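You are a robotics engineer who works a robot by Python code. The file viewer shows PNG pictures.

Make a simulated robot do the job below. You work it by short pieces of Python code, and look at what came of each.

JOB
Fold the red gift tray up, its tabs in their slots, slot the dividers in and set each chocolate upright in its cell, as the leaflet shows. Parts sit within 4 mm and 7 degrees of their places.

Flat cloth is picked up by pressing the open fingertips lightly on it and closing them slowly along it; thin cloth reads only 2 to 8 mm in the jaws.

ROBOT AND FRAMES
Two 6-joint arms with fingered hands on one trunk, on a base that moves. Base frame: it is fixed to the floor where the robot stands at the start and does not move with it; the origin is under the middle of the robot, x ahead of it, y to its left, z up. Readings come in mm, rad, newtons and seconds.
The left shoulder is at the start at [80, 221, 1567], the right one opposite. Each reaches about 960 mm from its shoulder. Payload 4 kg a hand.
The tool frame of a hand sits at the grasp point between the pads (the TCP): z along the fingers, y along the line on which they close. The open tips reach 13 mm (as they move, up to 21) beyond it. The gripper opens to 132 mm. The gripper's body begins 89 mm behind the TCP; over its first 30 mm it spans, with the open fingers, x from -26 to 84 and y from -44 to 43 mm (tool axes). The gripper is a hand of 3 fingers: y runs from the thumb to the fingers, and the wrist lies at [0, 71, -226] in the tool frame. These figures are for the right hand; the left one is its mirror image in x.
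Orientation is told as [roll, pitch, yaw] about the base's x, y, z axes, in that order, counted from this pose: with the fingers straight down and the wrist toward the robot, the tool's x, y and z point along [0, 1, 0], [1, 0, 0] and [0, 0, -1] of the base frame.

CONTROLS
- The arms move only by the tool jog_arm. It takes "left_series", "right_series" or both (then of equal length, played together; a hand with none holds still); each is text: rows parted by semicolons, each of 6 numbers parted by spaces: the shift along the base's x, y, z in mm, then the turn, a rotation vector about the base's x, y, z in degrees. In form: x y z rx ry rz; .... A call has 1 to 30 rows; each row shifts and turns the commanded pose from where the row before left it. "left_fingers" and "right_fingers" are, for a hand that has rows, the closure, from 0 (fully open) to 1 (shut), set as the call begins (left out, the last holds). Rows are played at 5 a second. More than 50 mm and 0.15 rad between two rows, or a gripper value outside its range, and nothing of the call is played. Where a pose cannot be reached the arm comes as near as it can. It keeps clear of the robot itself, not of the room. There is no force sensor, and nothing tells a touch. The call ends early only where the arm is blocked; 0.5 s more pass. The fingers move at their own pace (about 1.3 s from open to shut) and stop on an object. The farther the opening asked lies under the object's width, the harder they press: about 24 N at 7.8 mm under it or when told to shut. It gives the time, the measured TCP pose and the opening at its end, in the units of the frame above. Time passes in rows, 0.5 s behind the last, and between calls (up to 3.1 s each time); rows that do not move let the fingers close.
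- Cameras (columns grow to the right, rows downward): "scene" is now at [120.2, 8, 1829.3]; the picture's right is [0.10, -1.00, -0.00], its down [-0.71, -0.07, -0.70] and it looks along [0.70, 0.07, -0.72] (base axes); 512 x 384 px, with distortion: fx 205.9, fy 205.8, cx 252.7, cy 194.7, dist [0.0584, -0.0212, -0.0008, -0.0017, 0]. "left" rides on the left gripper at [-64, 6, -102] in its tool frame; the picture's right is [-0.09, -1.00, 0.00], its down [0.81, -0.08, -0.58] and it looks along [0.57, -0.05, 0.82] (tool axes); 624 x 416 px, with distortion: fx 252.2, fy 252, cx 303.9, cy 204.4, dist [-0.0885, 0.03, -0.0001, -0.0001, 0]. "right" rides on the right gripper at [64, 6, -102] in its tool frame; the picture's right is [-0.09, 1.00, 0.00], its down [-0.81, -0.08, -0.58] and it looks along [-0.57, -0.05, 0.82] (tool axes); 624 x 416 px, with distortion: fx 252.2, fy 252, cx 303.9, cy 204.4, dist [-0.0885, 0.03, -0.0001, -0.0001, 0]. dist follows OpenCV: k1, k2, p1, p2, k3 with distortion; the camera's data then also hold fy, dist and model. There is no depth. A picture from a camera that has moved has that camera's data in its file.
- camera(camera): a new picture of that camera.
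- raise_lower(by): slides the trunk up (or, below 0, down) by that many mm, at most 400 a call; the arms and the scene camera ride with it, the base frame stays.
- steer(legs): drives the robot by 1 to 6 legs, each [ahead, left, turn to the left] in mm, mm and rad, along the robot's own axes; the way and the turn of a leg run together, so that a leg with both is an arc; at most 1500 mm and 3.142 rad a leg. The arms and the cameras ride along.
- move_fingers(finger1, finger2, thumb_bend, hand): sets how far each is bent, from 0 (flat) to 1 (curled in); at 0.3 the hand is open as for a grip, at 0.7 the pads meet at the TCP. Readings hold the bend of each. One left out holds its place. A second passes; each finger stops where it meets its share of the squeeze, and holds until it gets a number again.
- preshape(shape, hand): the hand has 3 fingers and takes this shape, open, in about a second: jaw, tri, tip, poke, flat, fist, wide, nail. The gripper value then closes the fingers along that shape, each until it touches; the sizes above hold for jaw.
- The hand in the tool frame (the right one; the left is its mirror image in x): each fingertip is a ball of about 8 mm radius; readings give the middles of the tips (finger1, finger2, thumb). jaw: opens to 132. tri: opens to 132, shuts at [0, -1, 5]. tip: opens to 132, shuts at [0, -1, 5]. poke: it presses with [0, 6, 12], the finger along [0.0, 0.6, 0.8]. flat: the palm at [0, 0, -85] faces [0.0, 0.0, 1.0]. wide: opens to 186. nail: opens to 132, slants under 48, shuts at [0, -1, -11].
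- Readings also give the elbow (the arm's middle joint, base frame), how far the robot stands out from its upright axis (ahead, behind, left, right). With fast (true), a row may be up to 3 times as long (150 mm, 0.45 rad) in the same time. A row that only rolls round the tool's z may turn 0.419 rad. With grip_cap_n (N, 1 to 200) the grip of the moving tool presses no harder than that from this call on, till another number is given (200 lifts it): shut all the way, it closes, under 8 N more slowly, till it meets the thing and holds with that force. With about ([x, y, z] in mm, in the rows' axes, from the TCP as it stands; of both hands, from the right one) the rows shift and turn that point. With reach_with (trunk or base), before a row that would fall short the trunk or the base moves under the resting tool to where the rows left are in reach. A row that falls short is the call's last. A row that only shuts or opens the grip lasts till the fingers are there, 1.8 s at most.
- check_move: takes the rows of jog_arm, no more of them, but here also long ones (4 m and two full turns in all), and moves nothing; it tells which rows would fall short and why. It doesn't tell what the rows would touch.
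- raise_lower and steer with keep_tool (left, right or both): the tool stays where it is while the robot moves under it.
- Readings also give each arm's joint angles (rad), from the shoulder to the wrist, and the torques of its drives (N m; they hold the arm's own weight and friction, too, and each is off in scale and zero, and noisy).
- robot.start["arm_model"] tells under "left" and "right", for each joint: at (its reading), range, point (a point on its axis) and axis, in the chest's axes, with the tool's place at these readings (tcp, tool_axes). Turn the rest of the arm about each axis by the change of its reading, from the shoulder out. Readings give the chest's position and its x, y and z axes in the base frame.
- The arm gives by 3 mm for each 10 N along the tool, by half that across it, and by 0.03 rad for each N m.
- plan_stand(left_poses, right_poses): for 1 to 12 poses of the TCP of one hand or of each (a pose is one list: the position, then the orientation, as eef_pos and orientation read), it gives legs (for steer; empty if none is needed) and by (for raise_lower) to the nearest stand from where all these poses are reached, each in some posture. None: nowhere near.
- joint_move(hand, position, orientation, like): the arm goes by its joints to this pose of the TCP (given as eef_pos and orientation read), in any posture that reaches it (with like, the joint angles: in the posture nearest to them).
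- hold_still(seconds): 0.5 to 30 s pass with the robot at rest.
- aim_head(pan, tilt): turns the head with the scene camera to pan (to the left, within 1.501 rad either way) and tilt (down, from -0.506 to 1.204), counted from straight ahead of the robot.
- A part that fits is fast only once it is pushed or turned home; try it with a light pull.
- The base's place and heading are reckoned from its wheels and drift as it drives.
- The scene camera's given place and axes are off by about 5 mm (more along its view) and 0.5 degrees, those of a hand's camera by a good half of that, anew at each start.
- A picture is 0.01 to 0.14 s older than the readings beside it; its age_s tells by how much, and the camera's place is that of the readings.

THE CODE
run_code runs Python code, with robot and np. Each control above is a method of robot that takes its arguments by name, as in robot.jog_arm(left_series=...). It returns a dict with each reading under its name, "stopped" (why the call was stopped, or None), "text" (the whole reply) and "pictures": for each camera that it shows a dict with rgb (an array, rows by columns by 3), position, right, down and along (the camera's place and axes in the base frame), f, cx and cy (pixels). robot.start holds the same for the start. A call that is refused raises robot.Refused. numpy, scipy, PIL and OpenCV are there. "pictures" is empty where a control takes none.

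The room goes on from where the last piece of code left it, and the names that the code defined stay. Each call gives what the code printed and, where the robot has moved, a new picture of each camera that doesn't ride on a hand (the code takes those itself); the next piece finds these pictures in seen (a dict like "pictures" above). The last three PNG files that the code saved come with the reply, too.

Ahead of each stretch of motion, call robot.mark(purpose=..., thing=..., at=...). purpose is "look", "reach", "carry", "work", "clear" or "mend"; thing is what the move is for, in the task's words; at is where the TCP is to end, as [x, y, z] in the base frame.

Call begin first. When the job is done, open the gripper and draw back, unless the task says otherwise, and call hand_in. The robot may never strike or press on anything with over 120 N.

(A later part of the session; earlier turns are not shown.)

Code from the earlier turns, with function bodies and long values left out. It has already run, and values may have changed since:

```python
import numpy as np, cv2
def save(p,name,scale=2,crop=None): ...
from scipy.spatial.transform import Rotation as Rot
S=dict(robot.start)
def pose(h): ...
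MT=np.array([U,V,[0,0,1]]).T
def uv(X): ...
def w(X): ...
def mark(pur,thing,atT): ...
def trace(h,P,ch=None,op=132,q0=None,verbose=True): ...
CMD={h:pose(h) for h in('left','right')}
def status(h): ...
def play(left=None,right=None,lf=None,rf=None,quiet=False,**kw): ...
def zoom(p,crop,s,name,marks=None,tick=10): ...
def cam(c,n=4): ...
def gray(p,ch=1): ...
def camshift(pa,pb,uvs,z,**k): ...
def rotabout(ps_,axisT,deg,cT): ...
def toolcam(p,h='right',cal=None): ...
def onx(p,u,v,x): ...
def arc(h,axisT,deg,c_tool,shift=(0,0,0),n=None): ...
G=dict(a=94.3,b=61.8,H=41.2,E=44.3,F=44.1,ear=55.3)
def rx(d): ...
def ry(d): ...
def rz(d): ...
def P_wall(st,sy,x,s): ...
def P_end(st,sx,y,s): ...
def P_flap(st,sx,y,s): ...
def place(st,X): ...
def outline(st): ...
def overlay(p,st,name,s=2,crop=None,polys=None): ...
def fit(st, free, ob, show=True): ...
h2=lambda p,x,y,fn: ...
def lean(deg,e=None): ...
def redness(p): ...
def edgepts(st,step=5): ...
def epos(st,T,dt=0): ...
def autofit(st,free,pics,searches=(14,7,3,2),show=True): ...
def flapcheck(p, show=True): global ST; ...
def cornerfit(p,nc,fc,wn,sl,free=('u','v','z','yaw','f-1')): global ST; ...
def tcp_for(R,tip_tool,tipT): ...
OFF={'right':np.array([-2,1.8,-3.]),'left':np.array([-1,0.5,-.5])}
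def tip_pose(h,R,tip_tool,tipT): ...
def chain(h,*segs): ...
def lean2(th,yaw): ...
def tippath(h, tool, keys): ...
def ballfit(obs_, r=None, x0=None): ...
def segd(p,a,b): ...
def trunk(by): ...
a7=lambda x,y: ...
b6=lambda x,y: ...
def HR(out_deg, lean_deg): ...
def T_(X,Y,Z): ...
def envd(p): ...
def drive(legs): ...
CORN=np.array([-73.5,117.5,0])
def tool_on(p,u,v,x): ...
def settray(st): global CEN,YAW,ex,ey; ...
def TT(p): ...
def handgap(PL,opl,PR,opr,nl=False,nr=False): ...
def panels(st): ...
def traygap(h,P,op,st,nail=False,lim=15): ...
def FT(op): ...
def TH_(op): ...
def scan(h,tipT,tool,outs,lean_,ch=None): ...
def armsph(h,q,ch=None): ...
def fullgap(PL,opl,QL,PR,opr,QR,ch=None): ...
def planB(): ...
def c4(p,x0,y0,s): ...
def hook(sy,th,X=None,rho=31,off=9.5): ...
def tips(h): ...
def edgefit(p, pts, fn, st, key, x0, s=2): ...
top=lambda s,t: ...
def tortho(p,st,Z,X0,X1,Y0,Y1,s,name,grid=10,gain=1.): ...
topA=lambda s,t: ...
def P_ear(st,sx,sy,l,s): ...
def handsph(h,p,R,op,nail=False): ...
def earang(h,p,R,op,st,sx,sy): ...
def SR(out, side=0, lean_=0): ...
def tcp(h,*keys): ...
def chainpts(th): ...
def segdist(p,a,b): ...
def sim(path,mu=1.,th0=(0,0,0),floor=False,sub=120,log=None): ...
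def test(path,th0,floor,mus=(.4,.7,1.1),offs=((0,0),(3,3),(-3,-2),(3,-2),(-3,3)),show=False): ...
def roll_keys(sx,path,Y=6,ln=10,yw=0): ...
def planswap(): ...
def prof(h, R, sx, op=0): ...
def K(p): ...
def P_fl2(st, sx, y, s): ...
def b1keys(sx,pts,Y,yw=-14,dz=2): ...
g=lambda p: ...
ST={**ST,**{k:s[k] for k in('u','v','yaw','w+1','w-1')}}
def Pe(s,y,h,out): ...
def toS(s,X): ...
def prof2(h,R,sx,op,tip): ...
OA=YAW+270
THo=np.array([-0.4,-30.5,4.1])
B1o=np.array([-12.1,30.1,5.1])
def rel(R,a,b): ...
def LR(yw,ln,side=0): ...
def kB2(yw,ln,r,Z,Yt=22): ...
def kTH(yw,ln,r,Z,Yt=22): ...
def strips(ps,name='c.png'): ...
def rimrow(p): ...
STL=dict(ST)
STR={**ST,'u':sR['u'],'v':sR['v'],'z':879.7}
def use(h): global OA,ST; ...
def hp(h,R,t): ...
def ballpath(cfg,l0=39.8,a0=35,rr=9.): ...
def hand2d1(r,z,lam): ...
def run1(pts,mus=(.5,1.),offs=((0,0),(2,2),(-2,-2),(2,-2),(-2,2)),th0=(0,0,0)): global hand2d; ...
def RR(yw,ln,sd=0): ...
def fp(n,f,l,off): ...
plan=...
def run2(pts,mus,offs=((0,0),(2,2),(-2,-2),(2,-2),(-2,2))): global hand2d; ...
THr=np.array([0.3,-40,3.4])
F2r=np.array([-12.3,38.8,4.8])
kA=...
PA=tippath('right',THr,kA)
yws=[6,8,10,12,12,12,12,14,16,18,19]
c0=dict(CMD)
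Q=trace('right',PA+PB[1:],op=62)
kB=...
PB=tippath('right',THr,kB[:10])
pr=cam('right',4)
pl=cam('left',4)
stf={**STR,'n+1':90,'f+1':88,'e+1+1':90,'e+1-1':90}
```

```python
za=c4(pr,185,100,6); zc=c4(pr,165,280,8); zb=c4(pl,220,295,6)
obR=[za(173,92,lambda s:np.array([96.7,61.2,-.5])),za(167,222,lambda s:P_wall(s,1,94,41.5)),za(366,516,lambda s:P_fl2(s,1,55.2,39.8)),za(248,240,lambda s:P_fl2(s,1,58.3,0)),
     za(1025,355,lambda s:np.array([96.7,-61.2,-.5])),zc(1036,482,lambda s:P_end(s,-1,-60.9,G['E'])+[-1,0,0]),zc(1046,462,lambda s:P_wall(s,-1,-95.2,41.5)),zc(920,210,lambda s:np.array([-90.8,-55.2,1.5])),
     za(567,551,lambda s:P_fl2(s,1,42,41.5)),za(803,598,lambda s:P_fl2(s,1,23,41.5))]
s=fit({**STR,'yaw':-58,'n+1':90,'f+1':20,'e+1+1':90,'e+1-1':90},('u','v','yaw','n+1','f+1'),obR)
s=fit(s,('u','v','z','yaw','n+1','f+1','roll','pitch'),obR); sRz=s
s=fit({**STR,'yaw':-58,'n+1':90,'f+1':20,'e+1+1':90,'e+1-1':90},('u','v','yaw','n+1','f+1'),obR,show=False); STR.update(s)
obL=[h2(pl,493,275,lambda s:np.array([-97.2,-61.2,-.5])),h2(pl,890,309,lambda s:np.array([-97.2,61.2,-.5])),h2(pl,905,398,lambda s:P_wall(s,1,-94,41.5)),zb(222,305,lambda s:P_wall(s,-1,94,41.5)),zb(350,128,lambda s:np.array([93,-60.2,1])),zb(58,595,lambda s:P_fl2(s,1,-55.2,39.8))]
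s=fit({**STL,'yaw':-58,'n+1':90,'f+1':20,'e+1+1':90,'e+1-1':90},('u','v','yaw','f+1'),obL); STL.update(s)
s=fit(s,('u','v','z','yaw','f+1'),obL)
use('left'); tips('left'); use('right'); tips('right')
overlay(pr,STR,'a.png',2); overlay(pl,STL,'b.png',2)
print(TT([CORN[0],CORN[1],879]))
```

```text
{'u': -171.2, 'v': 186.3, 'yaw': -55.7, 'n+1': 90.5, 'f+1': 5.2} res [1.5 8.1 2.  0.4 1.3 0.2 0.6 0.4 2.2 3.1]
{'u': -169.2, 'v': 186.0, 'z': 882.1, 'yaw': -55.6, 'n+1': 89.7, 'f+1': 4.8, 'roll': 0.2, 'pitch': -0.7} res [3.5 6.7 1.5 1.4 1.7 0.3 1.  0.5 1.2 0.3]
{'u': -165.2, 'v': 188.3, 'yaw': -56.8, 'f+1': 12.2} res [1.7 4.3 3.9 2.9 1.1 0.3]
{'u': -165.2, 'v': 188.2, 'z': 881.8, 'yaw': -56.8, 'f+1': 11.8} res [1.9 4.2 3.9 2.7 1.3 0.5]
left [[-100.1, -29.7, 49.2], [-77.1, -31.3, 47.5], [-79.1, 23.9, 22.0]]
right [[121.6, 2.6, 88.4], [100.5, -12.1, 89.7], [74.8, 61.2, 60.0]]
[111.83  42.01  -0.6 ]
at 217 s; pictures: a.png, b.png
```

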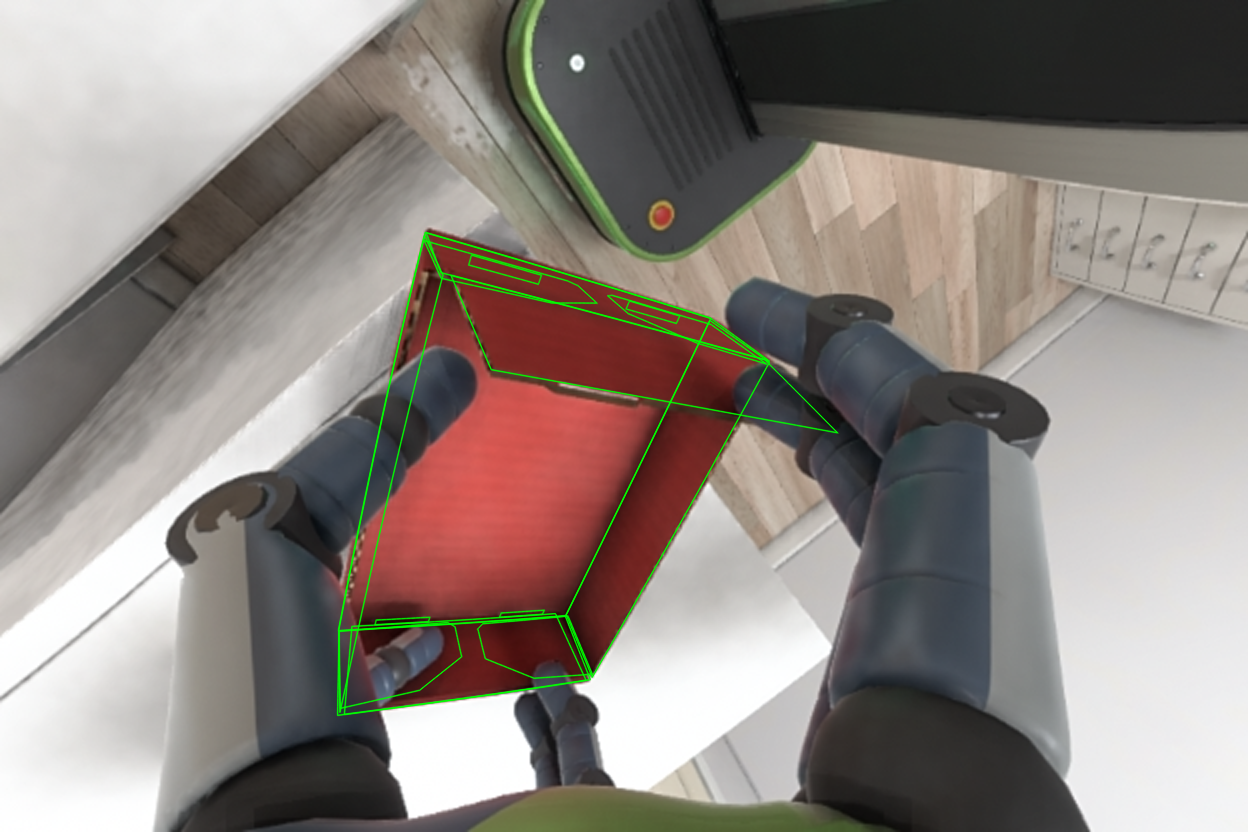

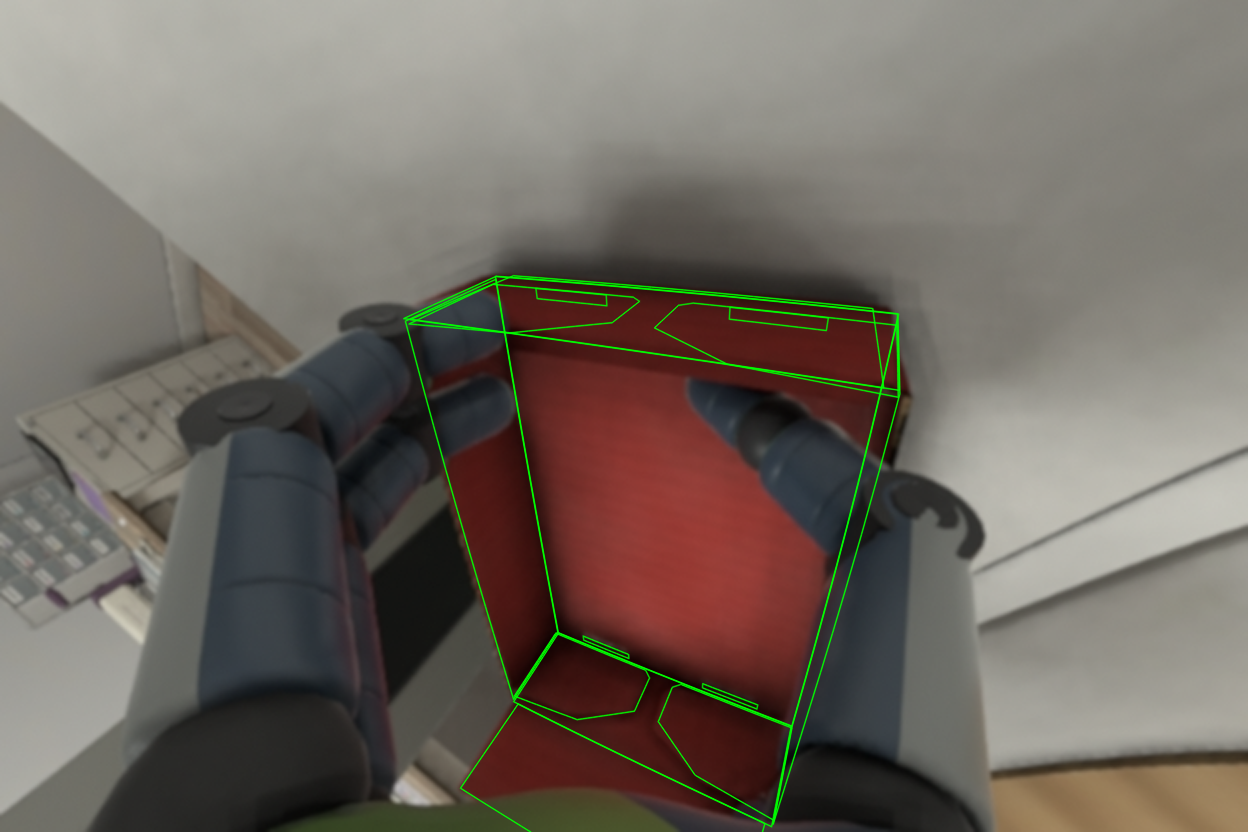

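```python
use('left')
Rl=CMD['left'][1]; Rl2=Rot.from_rotvec([0,0,np.radians(4)]).as_matrix()@Rl
b1=uv(CMD['left'][0]+Rl@B1o)+OFF['left']
PLh=tippath('left',B1o,[(Rl2,b1+[0,0,-3.2],2)])
print('left thumb to',TT(uv(PLh[-1][0]+Rl2@THo)+OFF['left']).round(1))
use('right'); STR['w+1']=84.5; OFF['right']=np.array([-6.4,1.5,3.0])
def kF2(yw,ln,r,Y,Z):
    R=RR(yw,ln); d=rel(R,THr,F2r); return (R,T_(r-d[0],Y-d[1],Z-d[2]),1)
keys=[kF2(25,-22,101.5,-6,86),kF2(18,-21,102,-5,84),kF2(11,-21,102,-5,84),kF2(4,-21,102.5,-6,84),kF2(3,-21,102.5,-20,84),kF2(4,-22,103,-36,85),kF2(7,-23,104.5,-49,87)]
for R,t,n in keys: print(TT(t).round(1),(TT(t)+rel(R,THr,F2r)).round(1))
P=tippath('right',THr,keys); Q=trace('right',P,op=62); print(fullgap([pose('left')],44,[np.array(S['left_joint angles'])],P,62,Q))
mark('mend','end flap of the gift tray',uv(P[-1][0])); play(left=PLh,right=P); tips('right')
pr=cam('right',4); pl=cam('left',4); overlay(pr,STR,'a.png',2); overlay(pl,STL,'b.png',2)
```

```text
left thumb to [-81.4  22.   17.8]
[81.8 66.  57.8] [101.5  -6.   86. ]
[91.1 69.3 57.1] [102.  -5.  84.]
[100.2  70.1  57.1] [102.  -5.  84.]
[109.9  68.8  57.1] [102.5  -6.   84. ]
[111.2  54.6  57.1] [102.5 -20.   84. ]
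[110.4  38.3  56.8] [103. -36.  85.]
[108.1  25.1  57.5] [104.5 -49.   87. ]
right ikerr 0.0 maxdq 0.12 q6 -1.45 -1.36 q7 -2.62 -2.16 {'leaflet': (589, 'cam', 1), 'table': (109, 'finger', 4), 'cab': (46, 'finger', 6), 'wall': (374, 'hand', 0), 'div': (275, 'finger', 4)}
(53.3, 'fore', 'fore', 0)
left T [-212.16  260.26  921.5 ] err [-1.81  6.66 -1.86] rerr [ 0.21 -0.08 -3.63] z [-0.4  -0.17 -0.9 ] y [-0.82 -0.37  0.44] w 42.7 bend [0.56, 0.57, 0.58] q [-0.61  0.7   0.    0.48  0.15 -0.97  2.52]
   tips tool [[-11.6, 31.4, 4.6], [11.4, 28.6, 5.0], [0.9, -28.8, 4.2]] table [[-244.5, 258.6, 931.1], [-233.1, 238.5, 929.4], [-189.8, 269.2, 905.2]]
right T [-113.75   89.45  954.8 ] err [-3.67  3.08  1.94] rerr [ 1.22 -0.18  0.24] z [-0.29 -0.24 -0.93] y [-0.69 -0.62  0.38] w 65.5 bend [0.51, 0.52, 0.49] q [-0.1  -0.23  0.    1.85 -0.25 -1.44 -2.17]
   tips tool [[12.9, 39.2, 4.9], [-12.4, 37.5, 5.4], [0.0, -44.6, 3.6]] table [[-133.7, 54.4, 964.8], [-149.4, 74.3, 964.1], [-84.0, 116.2, 934.7]]
right [[130.1, -43.3, 85.2], [104.8, -45.1, 84.5], [107.0, 32.6, 55.1]]
at 219 s; pictures: scene, a.png, b.png
```

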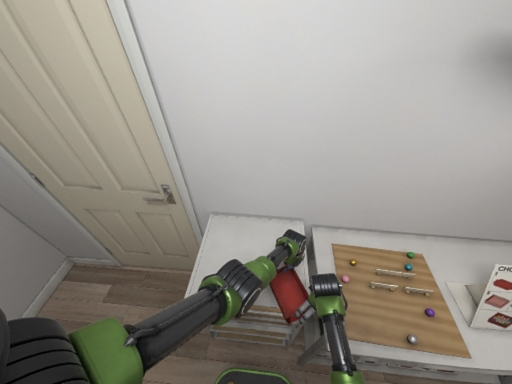

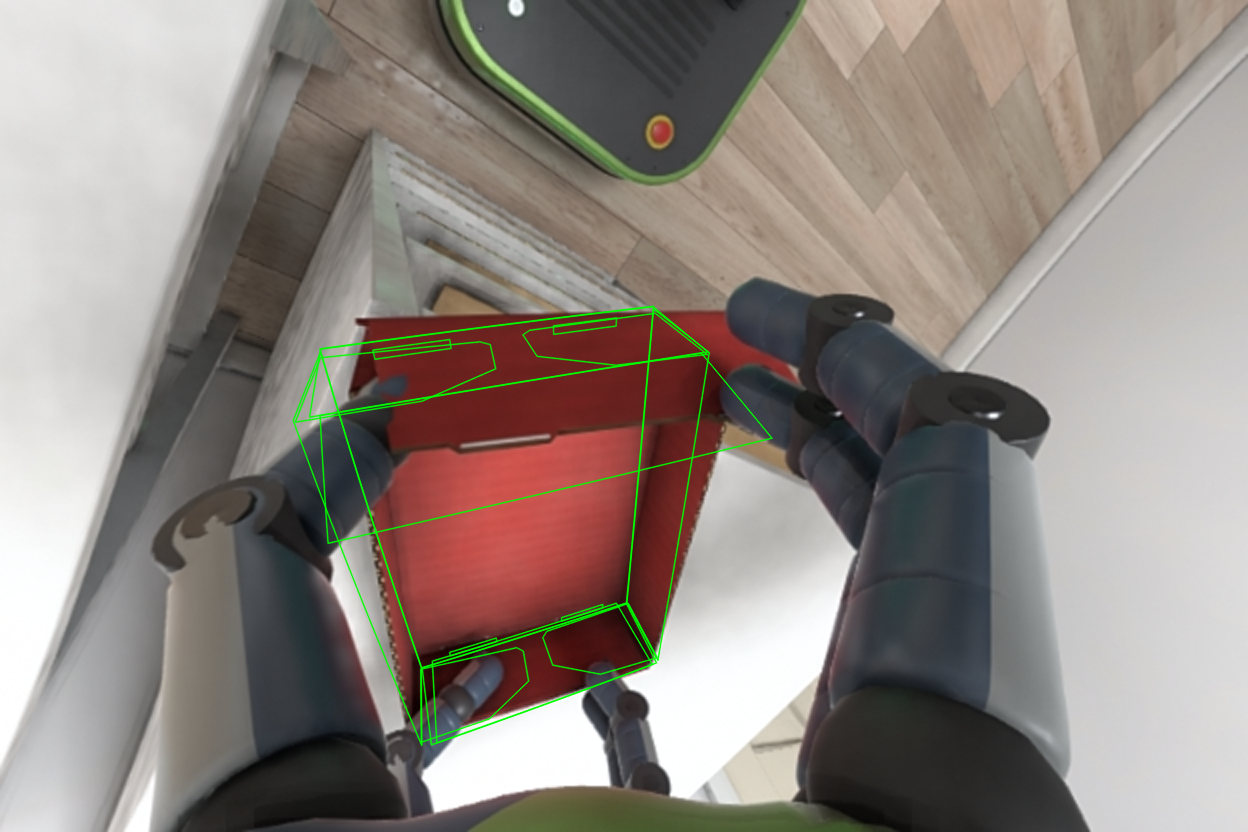

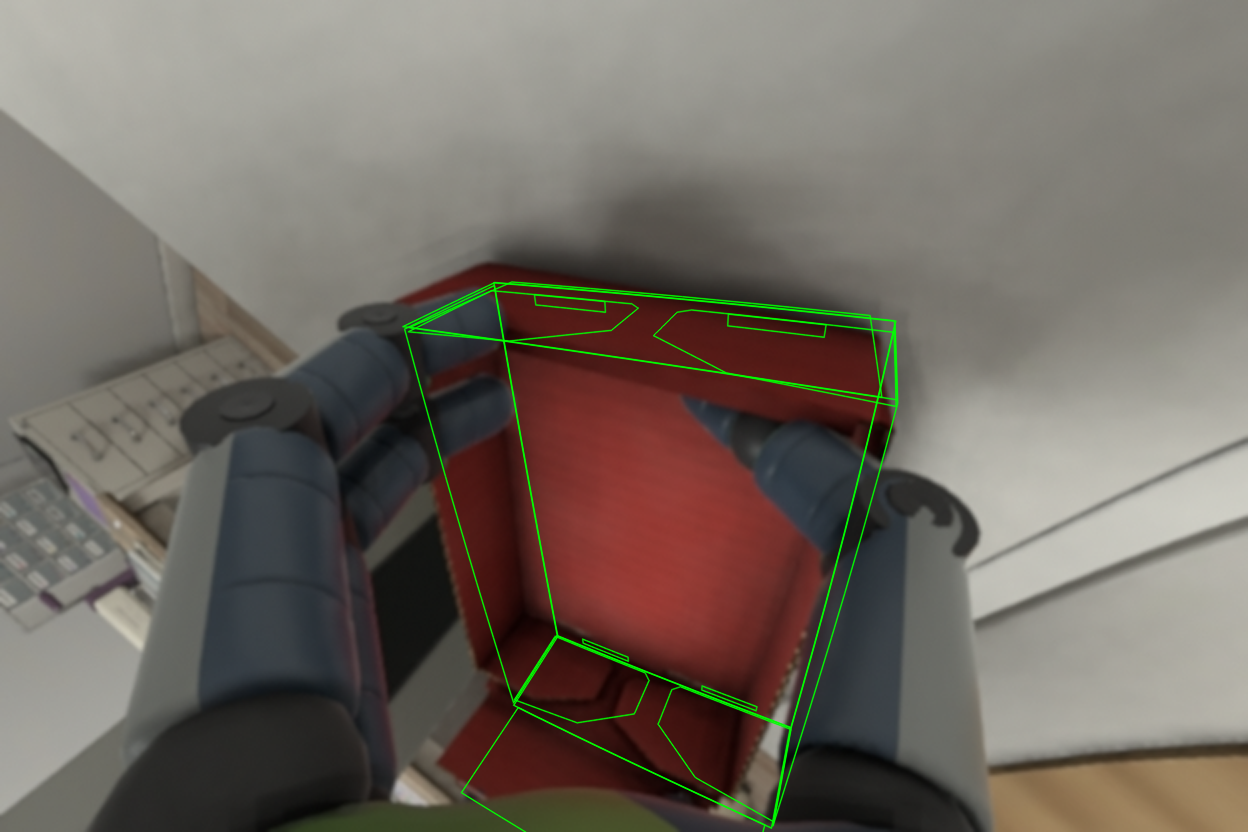

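```python
zoom(pr,(150,140,290,240),9,'a.png'); zoom(pr,(290,135,420,240),9,'b.png'); zoom(pl,(205,285,415,410),6,'c.png')
```

```text
at 219 s; pictures: a.png, b.png, c.png
```

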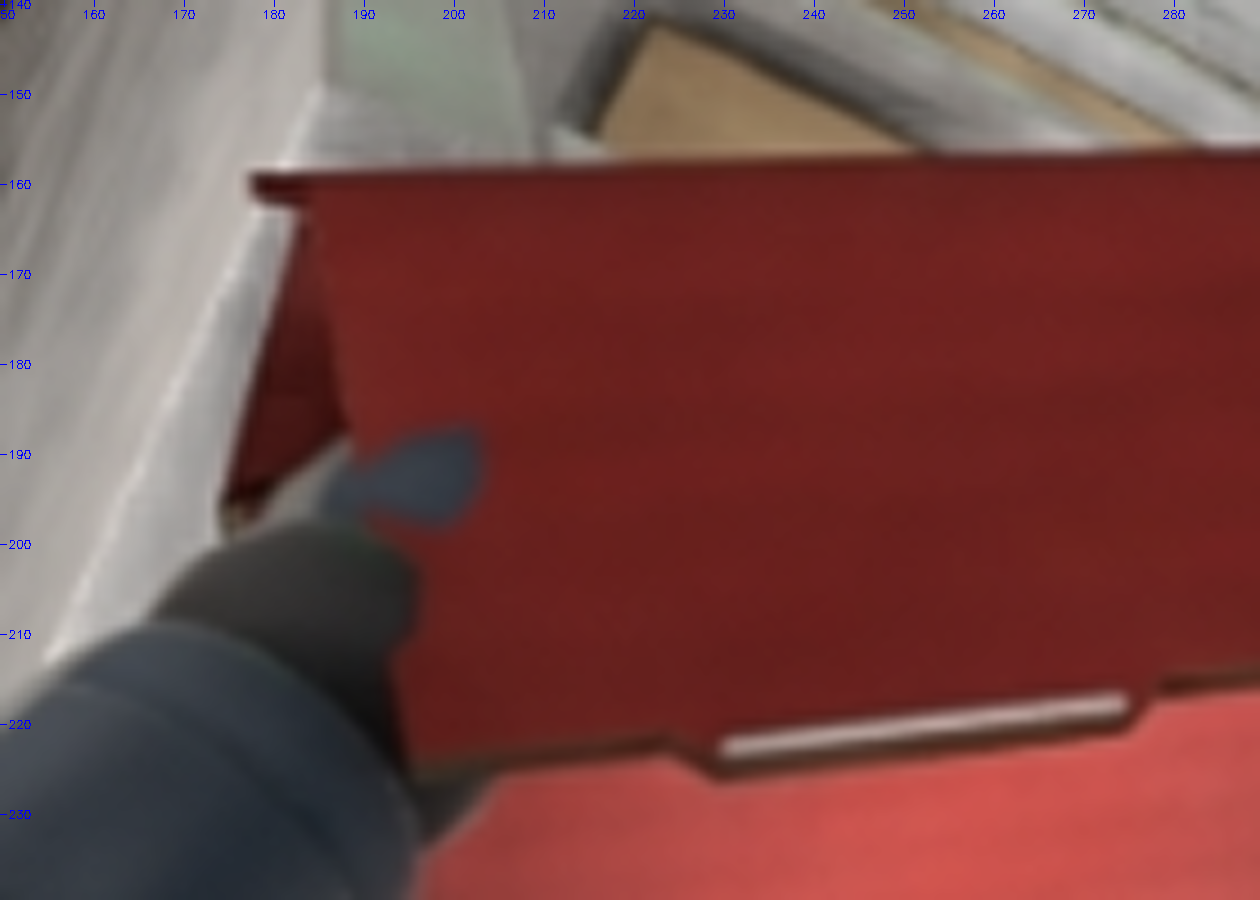

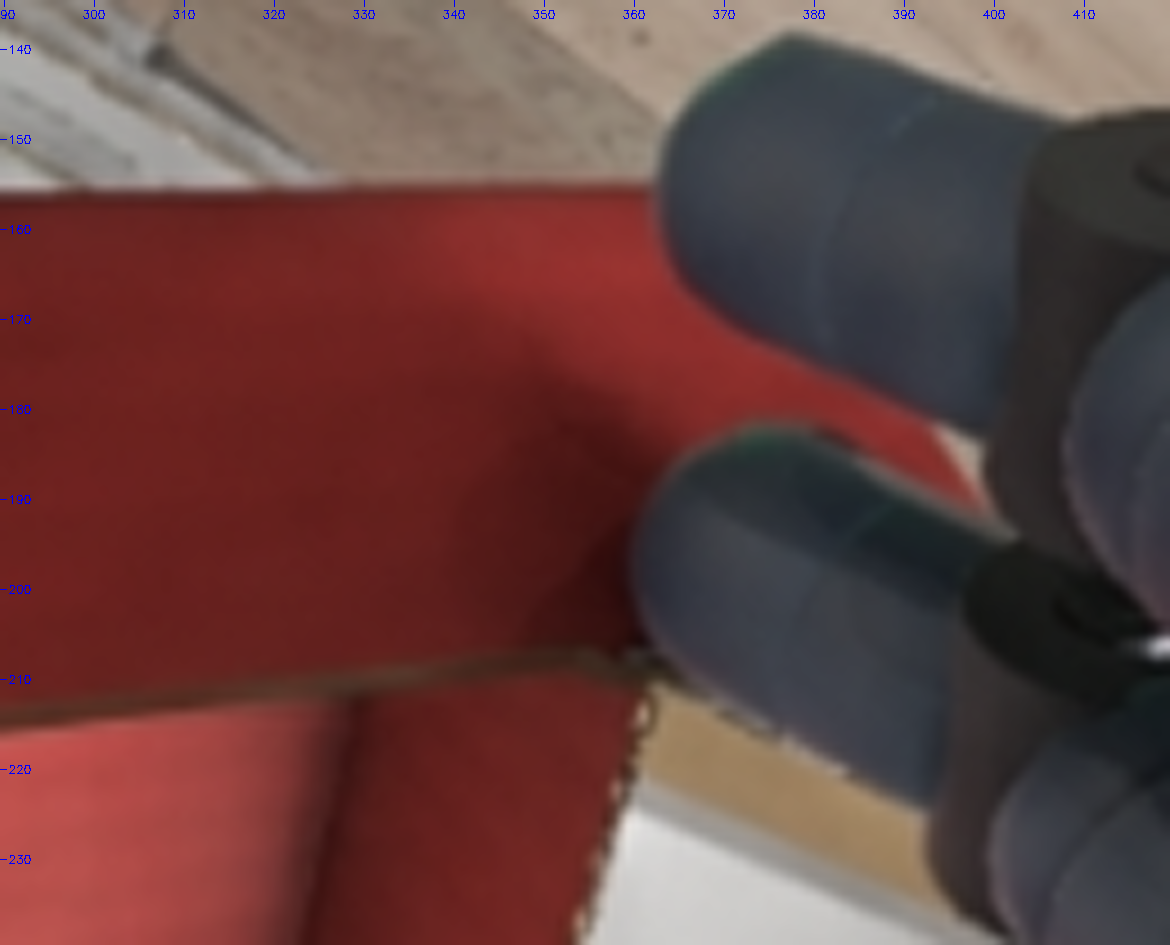

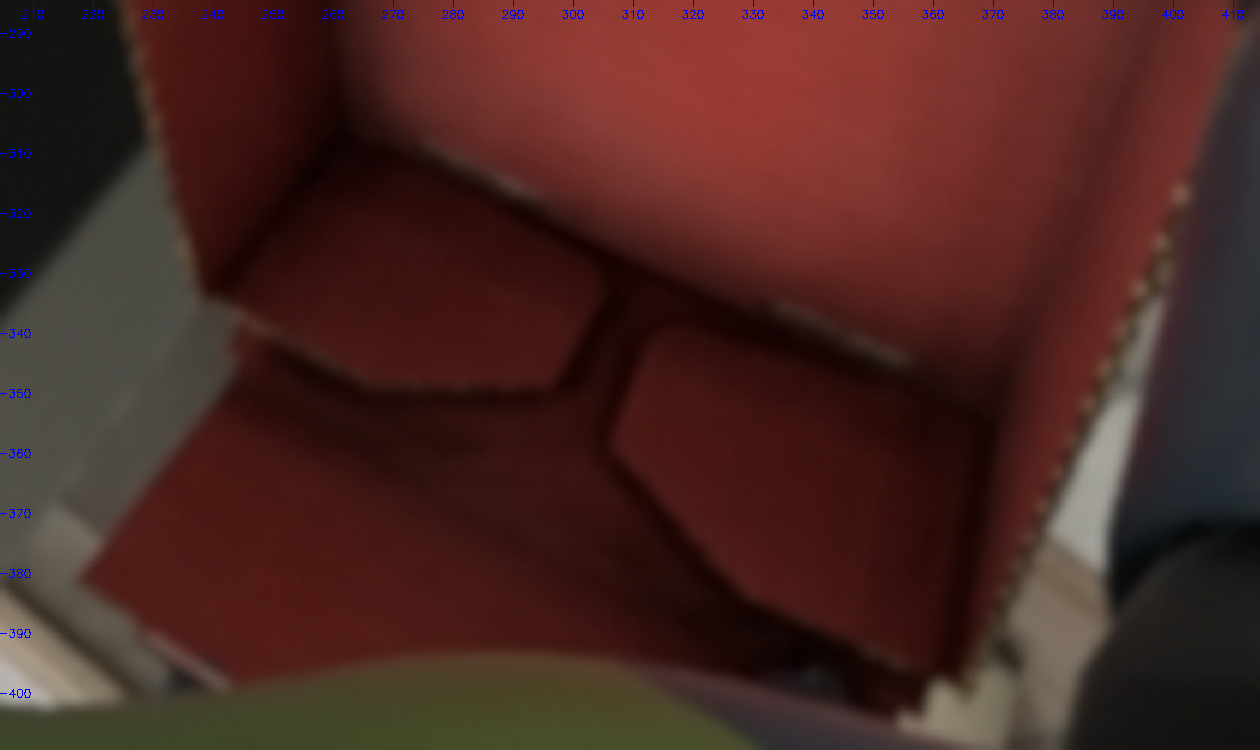

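```python
za=c4(pr,150,140,9); zb=c4(pr,290,135,9); zc=c4(pl,205,285,6)
obR=[za(252,180,lambda s:P_end(s,1,60.9,G['E'])),za(412,772,lambda s:P_fl2(s,1,55.2,39.8)),za(720,747,lambda s:P_fl2(s,1,42.5,41.5)),za(1128,704,lambda s:P_fl2(s,1,23,41.5)),zb(572,657,lambda s:P_fl2(s,1,-19.5,39.8)),
     za(234,515,lambda s:P_wall(s,1,94,41.5)),h2(pr,655,666,lambda s:P_end(s,-1,-60.9,G['E'])),h2(pr,626,606,lambda s:np.array([-90.8,-57,1.5]))]
s=fit({**STR,'yaw':-61,'n+1':65,'f+1':50,'w+1':90},('u','v','yaw','n+1','f+1','w+1'),obR); sR=s
obL=[h2(pl,487,262,lambda s:np.array([-97.2,-61.2,-.5])),h2(pl,873,318,lambda s:np.array([-97.2,61.2,-.5])),zc(205,297,lambda s:P_wall(s,-1,94,41.5)),zc(340,135,lambda s:np.array([93,-60.2,1])),zc(80,578,lambda s:P_fl2(s,1,-55.2,39.8)),zc(962,690,lambda s:P_wall(s,1,94,41.5)),zc(990,425,lambda s:np.array([93,60.2,1])),zc(232,340,lambda s:P_end(s,1,-60.9,G['E']))]
sL=fit({**STL,'yaw':-61,'n+1':65,'f+1':50},('u','v','yaw','n+1','f+1','w+1','w-1'),obL)
STR.update(sR); STL.update(sL)
use('left'); tips('left'); use('right'); tips('right')
p,R=pose('right'); print('thumb knuckle',TT(uv(p+R@np.array([0,-52,-16.]))).round(1), 'cmd thumb',TT(uv(CMD['right'][0]+CMD['right'][1]@THr)+OFF['right']).round(1))
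print(P_end(ST,1,0,G['E']),P_fl2(ST,1,0,0),P_fl2(ST,1,0,42))
overlay(pr,STR,'a.png',2); overlay(pl,STL,'b.png',2)
print(TT([CORN[0],CORN[1],879]), S['right_joint torques'] if 'right_joint torques' in S else list(S.keys()))
```

```text
{'u': -177.2, 'v': 180.9, 'yaw': -60.4, 'n+1': 65.9, 'f+1': 41.1, 'w+1': 84.6} res [1.6 1.3 1.7 1.3 2.7 0.1 0.4 2.6]
{'u': -177.1, 'v': 184.2, 'yaw': -61.5, 'n+1': 64.3, 'f+1': 45.9, 'w+1': 86.2, 'w-1': 89.1} res [5.  2.2 3.1 1.8 0.3 2.9 2.2 3.6]
left [[-97.6, -23.8, 49.1], [-74.5, -23.3, 47.4], [-80.8, 29.4, 23.2]]
right [[131.5, -24.6, 85.2], [106.4, -28.5, 84.5], [102.3, 49.1, 55.1]]
thumb knuckle [99.6 63.1 70.5] cmd thumb [104.   41.7  57.5]
[113.42   0.    38.42] [113.7    0.    42.81] [101.45   0.    82.98]
[106.35  58.89  -0.6 ] [-3.85, 0.88, -1.04, 4.22, 2.14, -1.08, 0.41]
at 219 s; pictures: a.png, b.png
```

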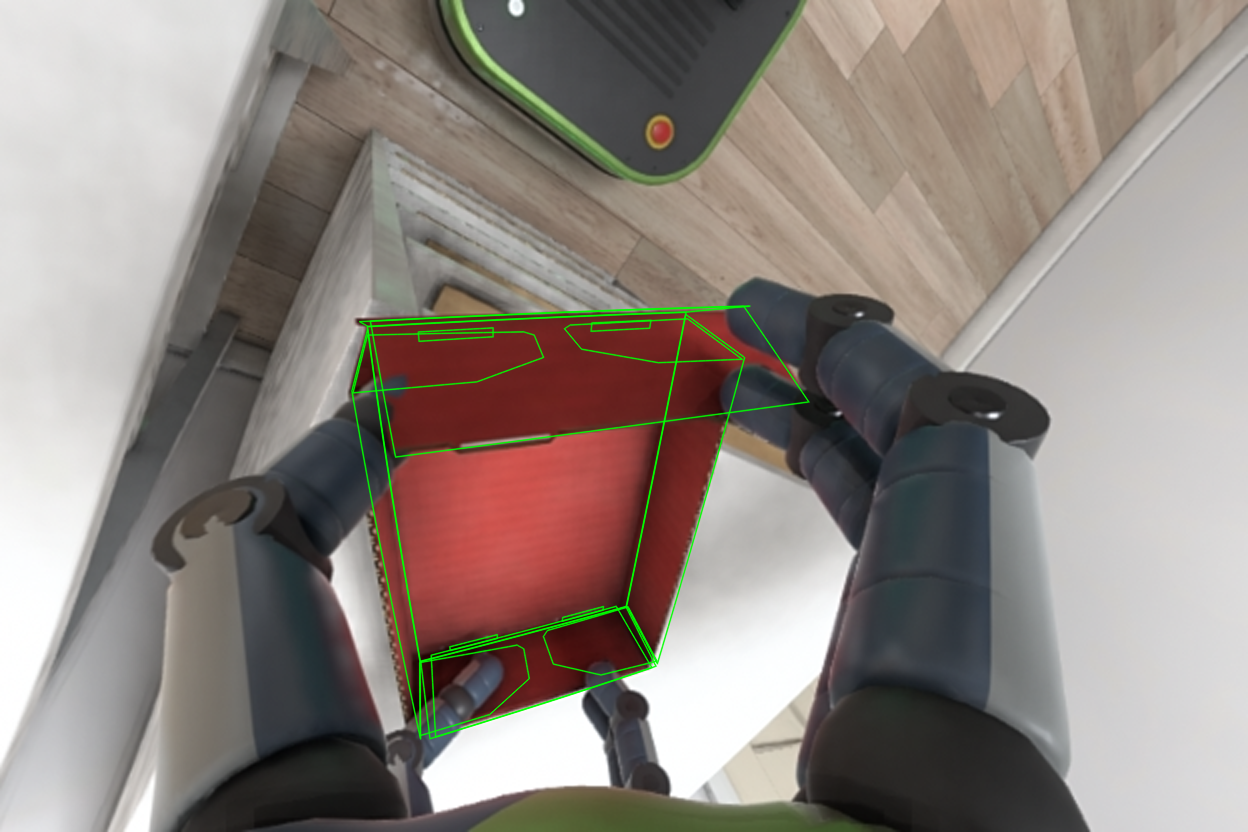

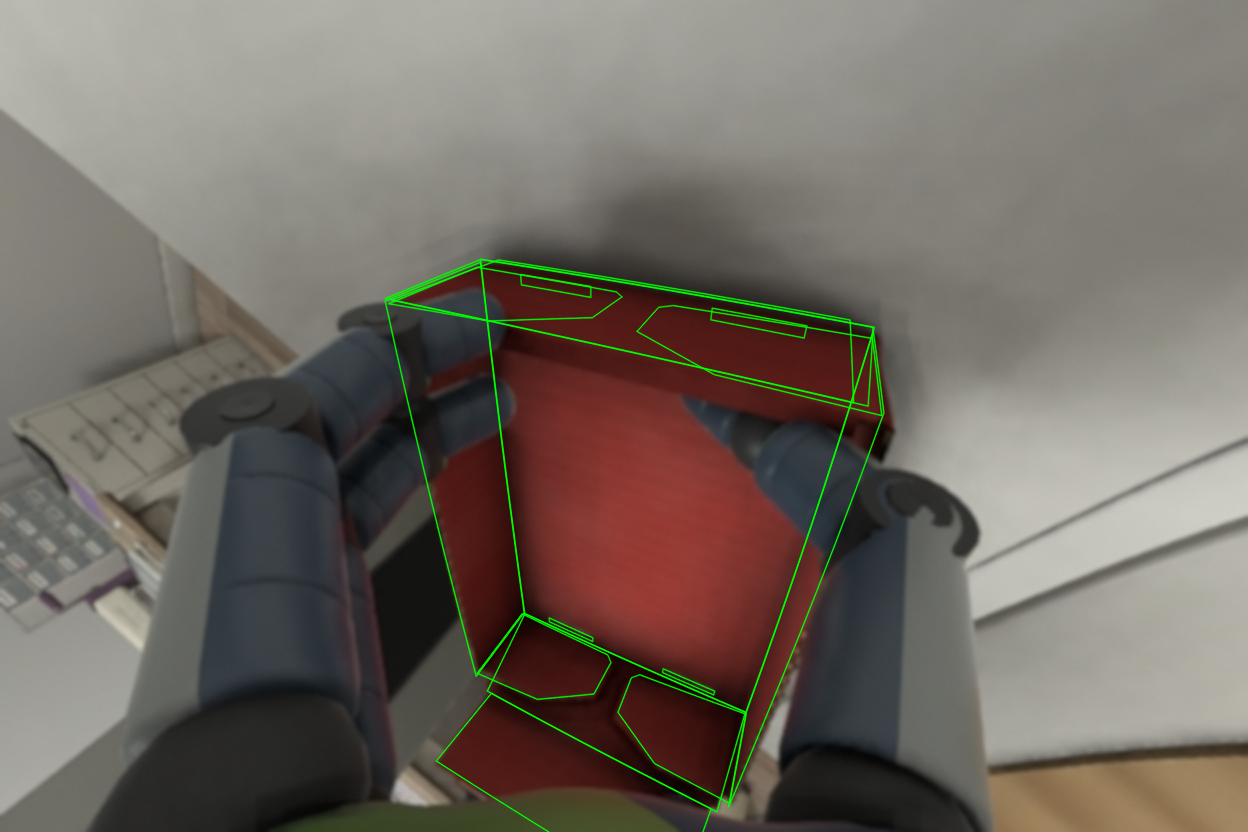

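```python
use('right'); OFF['right']=np.array([-6.4,2.0,2.2])
print(np.degrees(np.arctan2(*(MT.T@CMD['right'][1][:,1])[[1,0]]))%360-OA)
keys=[kF2(11.7,-21,107,-20,84),kF2(11,-19,107,-4,82),kF2(10,-17,106.5,10,81)]
for R,t,n in keys: print(TT(t).round(1),(TT(t)+rel(R,THr,F2r)).round(1))
P=tippath('right',THr,keys)
mark('mend','end flap of the gift tray',uv(P[-1][0])); play(right=P); tips('right'); status('left')
pr=cam('right',4); pl=cam('left',4); s={**STR,'n+1':85,'f+1':10}; overlay(pr,s,'a.png',2); overlay(pl,STL,'b.png',2)
```

```text
11.662884236637865
[104.3  55.1  57.1] [107. -20.  84.]
[105.1  72.   57.7] [107.  -4.  82.]
[105.8  86.8  59.3] [106.5  10.   81. ]
right T [-84.79 103.42 953.7 ] err [-12.77  -2.87   2.05] rerr [-0.54  1.95  6.  ] z [-0.24 -0.22 -0.95] y [-0.66 -0.68  0.32] w 57.8 bend [0.51, 0.47, 0.56] q [-0.03 -0.22  0.    1.84 -0.26 -1.37 -2.3 ]
   tips tool [[12.9, 39.2, 4.9], [-12.3, 46.0, 4.9], [-0.3, -32.3, 4.0]] table [[-102.6, 66.7, 961.5], [-125.0, 79.7, 964.1], [-64.7, 124.7, 939.5]]
right [[136.2, 8.5, 81.9], [113.8, -4.6, 84.5], [104.4, 70.1, 59.9]]
left T [-208.19  262.8   926.3 ] err [2.16 9.2  2.94] rerr [ 0.66  0.29 -1.1 ] z [-0.4  -0.18 -0.9 ] y [-0.8  -0.4   0.44] w 51.3 bend [0.62, 0.57, 0.52] q [-0.62  0.73  0.    0.43  0.13 -0.95  2.58]
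   tips tool [[-11.7, 22.5, 2.9], [11.4, 28.6, 5.0], [-0.3, -40.4, 4.6]] table [[-232.6, 263.6, 933.7], [-228.1, 240.1, 934.2], [-177.7, 278.6, 904.5]]
at 220 s; pictures: scene, a.png, b.png
```

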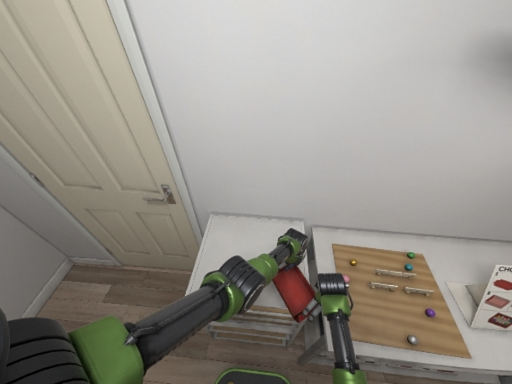

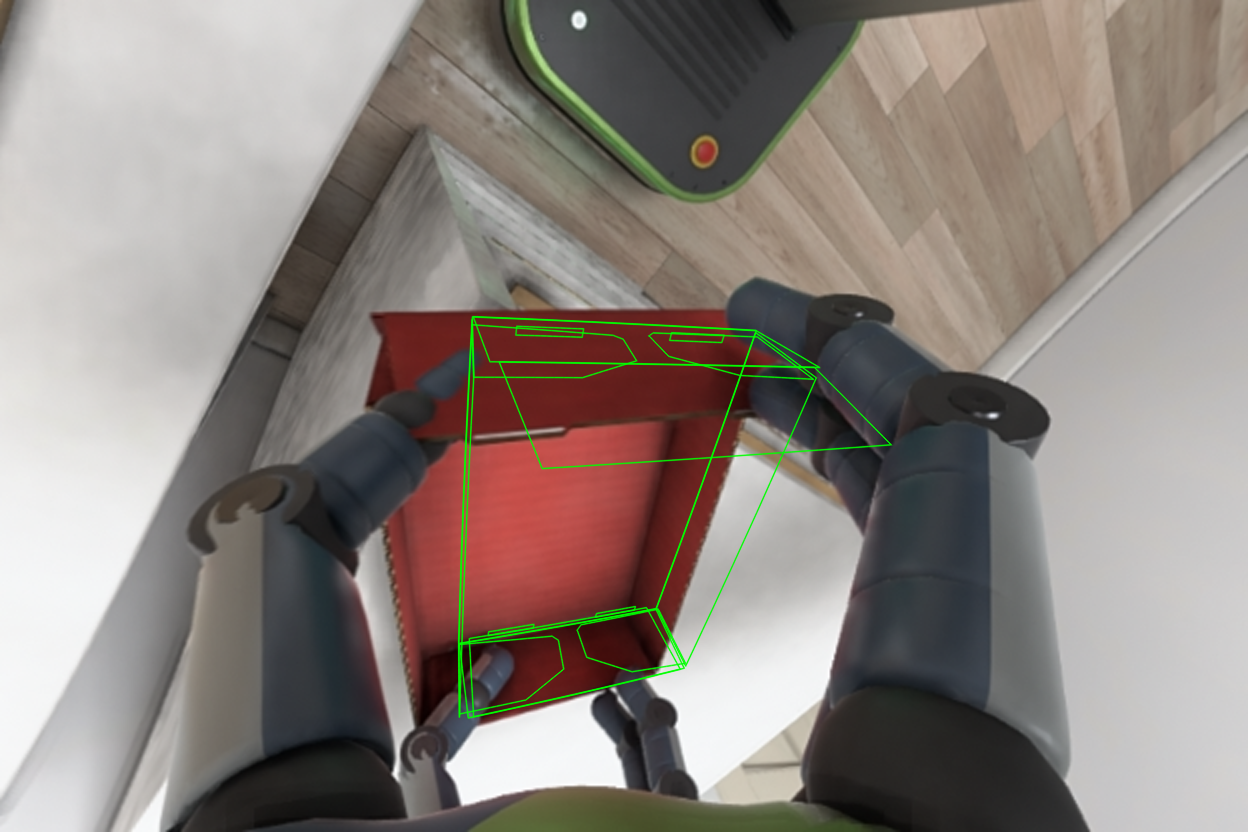

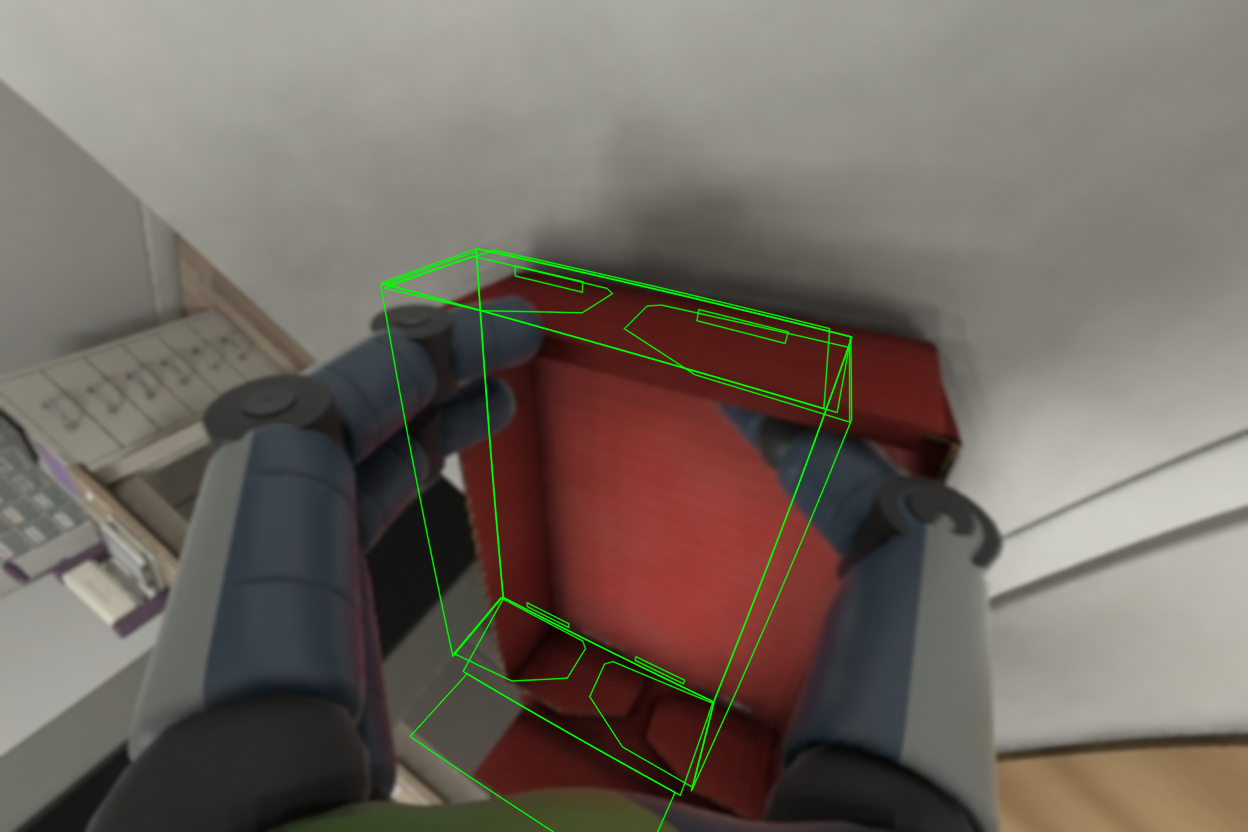

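```python
keys=[kF2(17,-19,108,4,82.5),kF2(24,-21,108,-1,83.5),kF2(30,-21,107,-3,83.5)]
for R,t,n in keys: print(TT(t).round(1),(TT(t)+rel(R,THr,F2r)).round(1))
P=tippath('right',THr,keys)
mark('mend','end flap of the gift tray',uv(P[-1][0])); play(right=P); tips('right'); status('left')
pr=cam('right',4); pl=cam('left',4); save(pr,'a.png',2); save(pl,'b.png',2)
```

```text
[98.1 79.4 58.2] [108.    4.   82.5]
[89.4 71.8 56.6] [108.   -1.   83.5]
[80.9 67.4 56.6] [107.   -3.   83.5]
right T [-97.95 112.94 954.3 ] err [-7.16  2.07  2.82] rerr [1.11 0.03 0.01] z [-0.18 -0.29 -0.94] y [-0.47 -0.81  0.34] w 61.3 bend [0.51, 0.51, 0.51] q [-0.07 -0.17  0.    1.81 -0.19 -1.35 -2.51]
   tips tool [[12.9, 39.2, 4.9], [-11.8, 39.2, 5.1], [0.2, -40.3, 3.8]] table [[-106.2, 73.2, 963.0], [-127.6, 85.6, 963.1], [-79.4, 144.5, 936.9]]
right [[128.7, 8.5, 83.4], [107.4, -3.9, 83.5], [80.0, 67.0, 57.3]]
left T [-214.21  256.73  918.7 ] err [-3.86  3.13 -4.66] rerr [-0.01  0.91  0.02] z [-0.4  -0.2  -0.89] y [-0.79 -0.42  0.45] w 47.4 bend [0.53, 0.57, 0.56] q [-0.62  0.72  0.    0.43  0.12 -0.95  2.6 ]
   tips tool [[-11.8, 36.2, 6.2], [11.4, 28.6, 5.0], [0.2, -30.6, 4.2]] table [[-250.8, 250.9, 929.6], [-233.5, 233.7, 927.1], [-191.6, 268.4, 901.1]]
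at 222 s; pictures: scene, a.png, b.png
```

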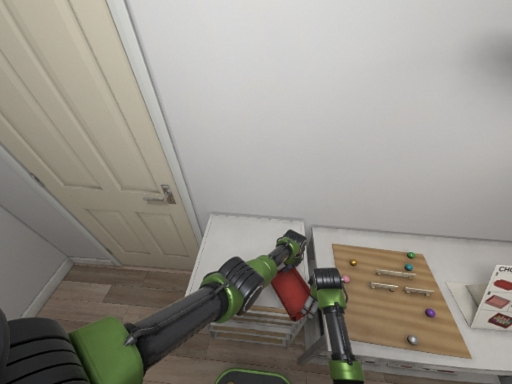

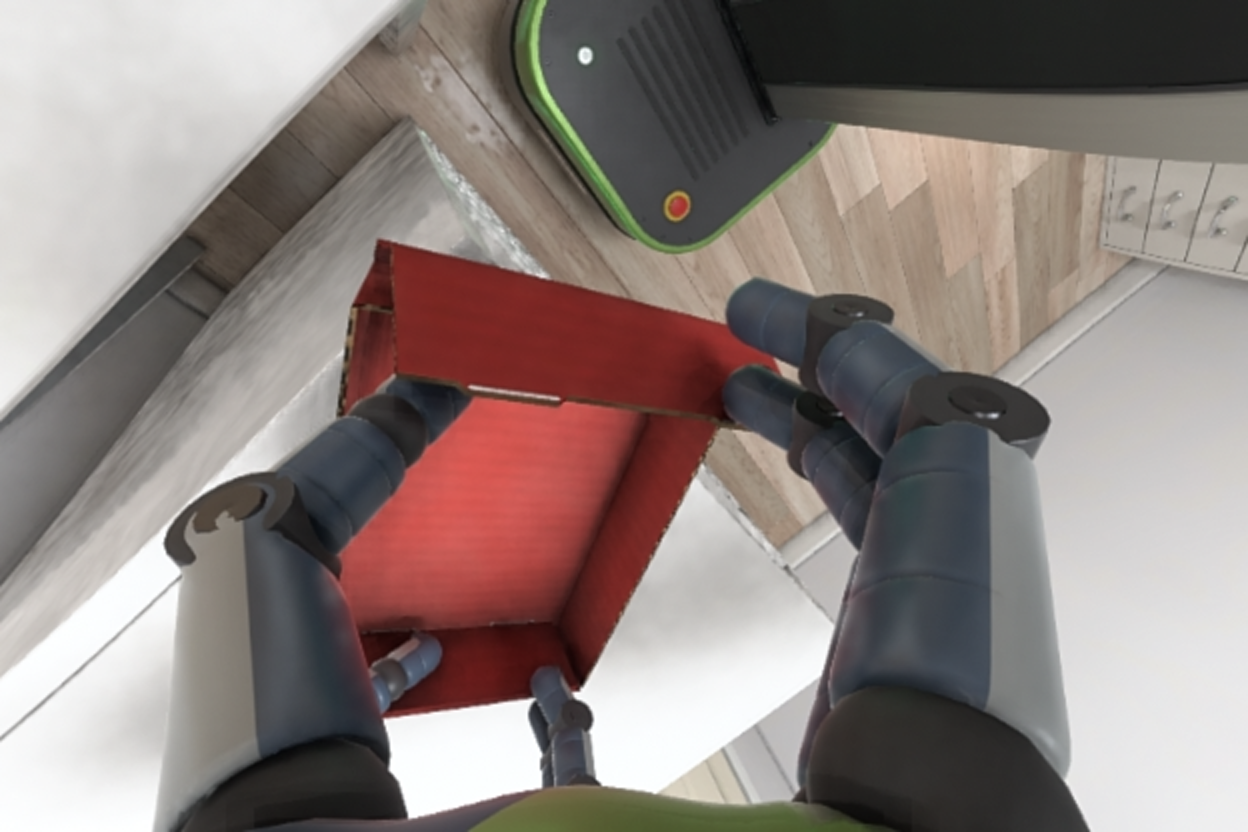

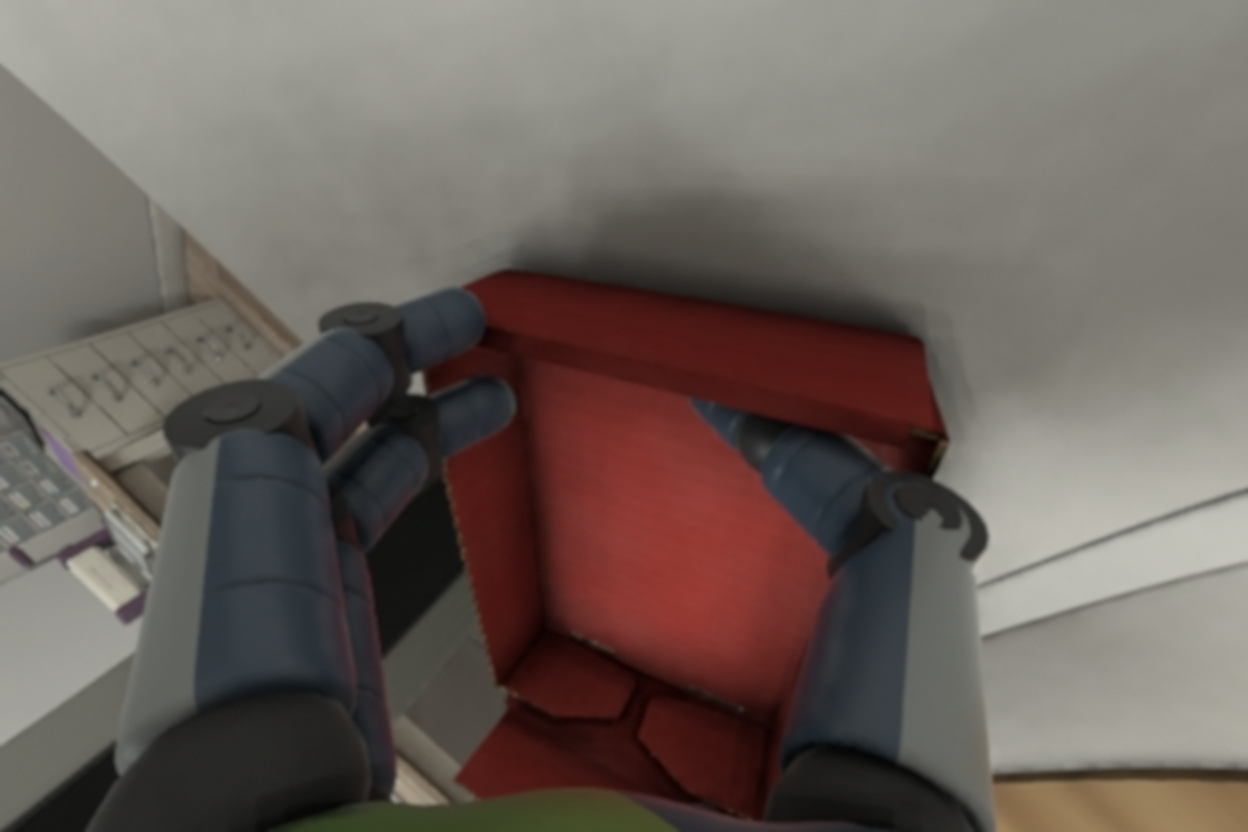

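```python
zoom(pr,(160,110,300,220),9,'a.png'); zoom(pr,(170,290,310,370),9,'b.png'); zoom(pl,(215,295,415,410),6,'c.png')
```

```text
at 222 s; pictures: a.png, b.png, c.png
```

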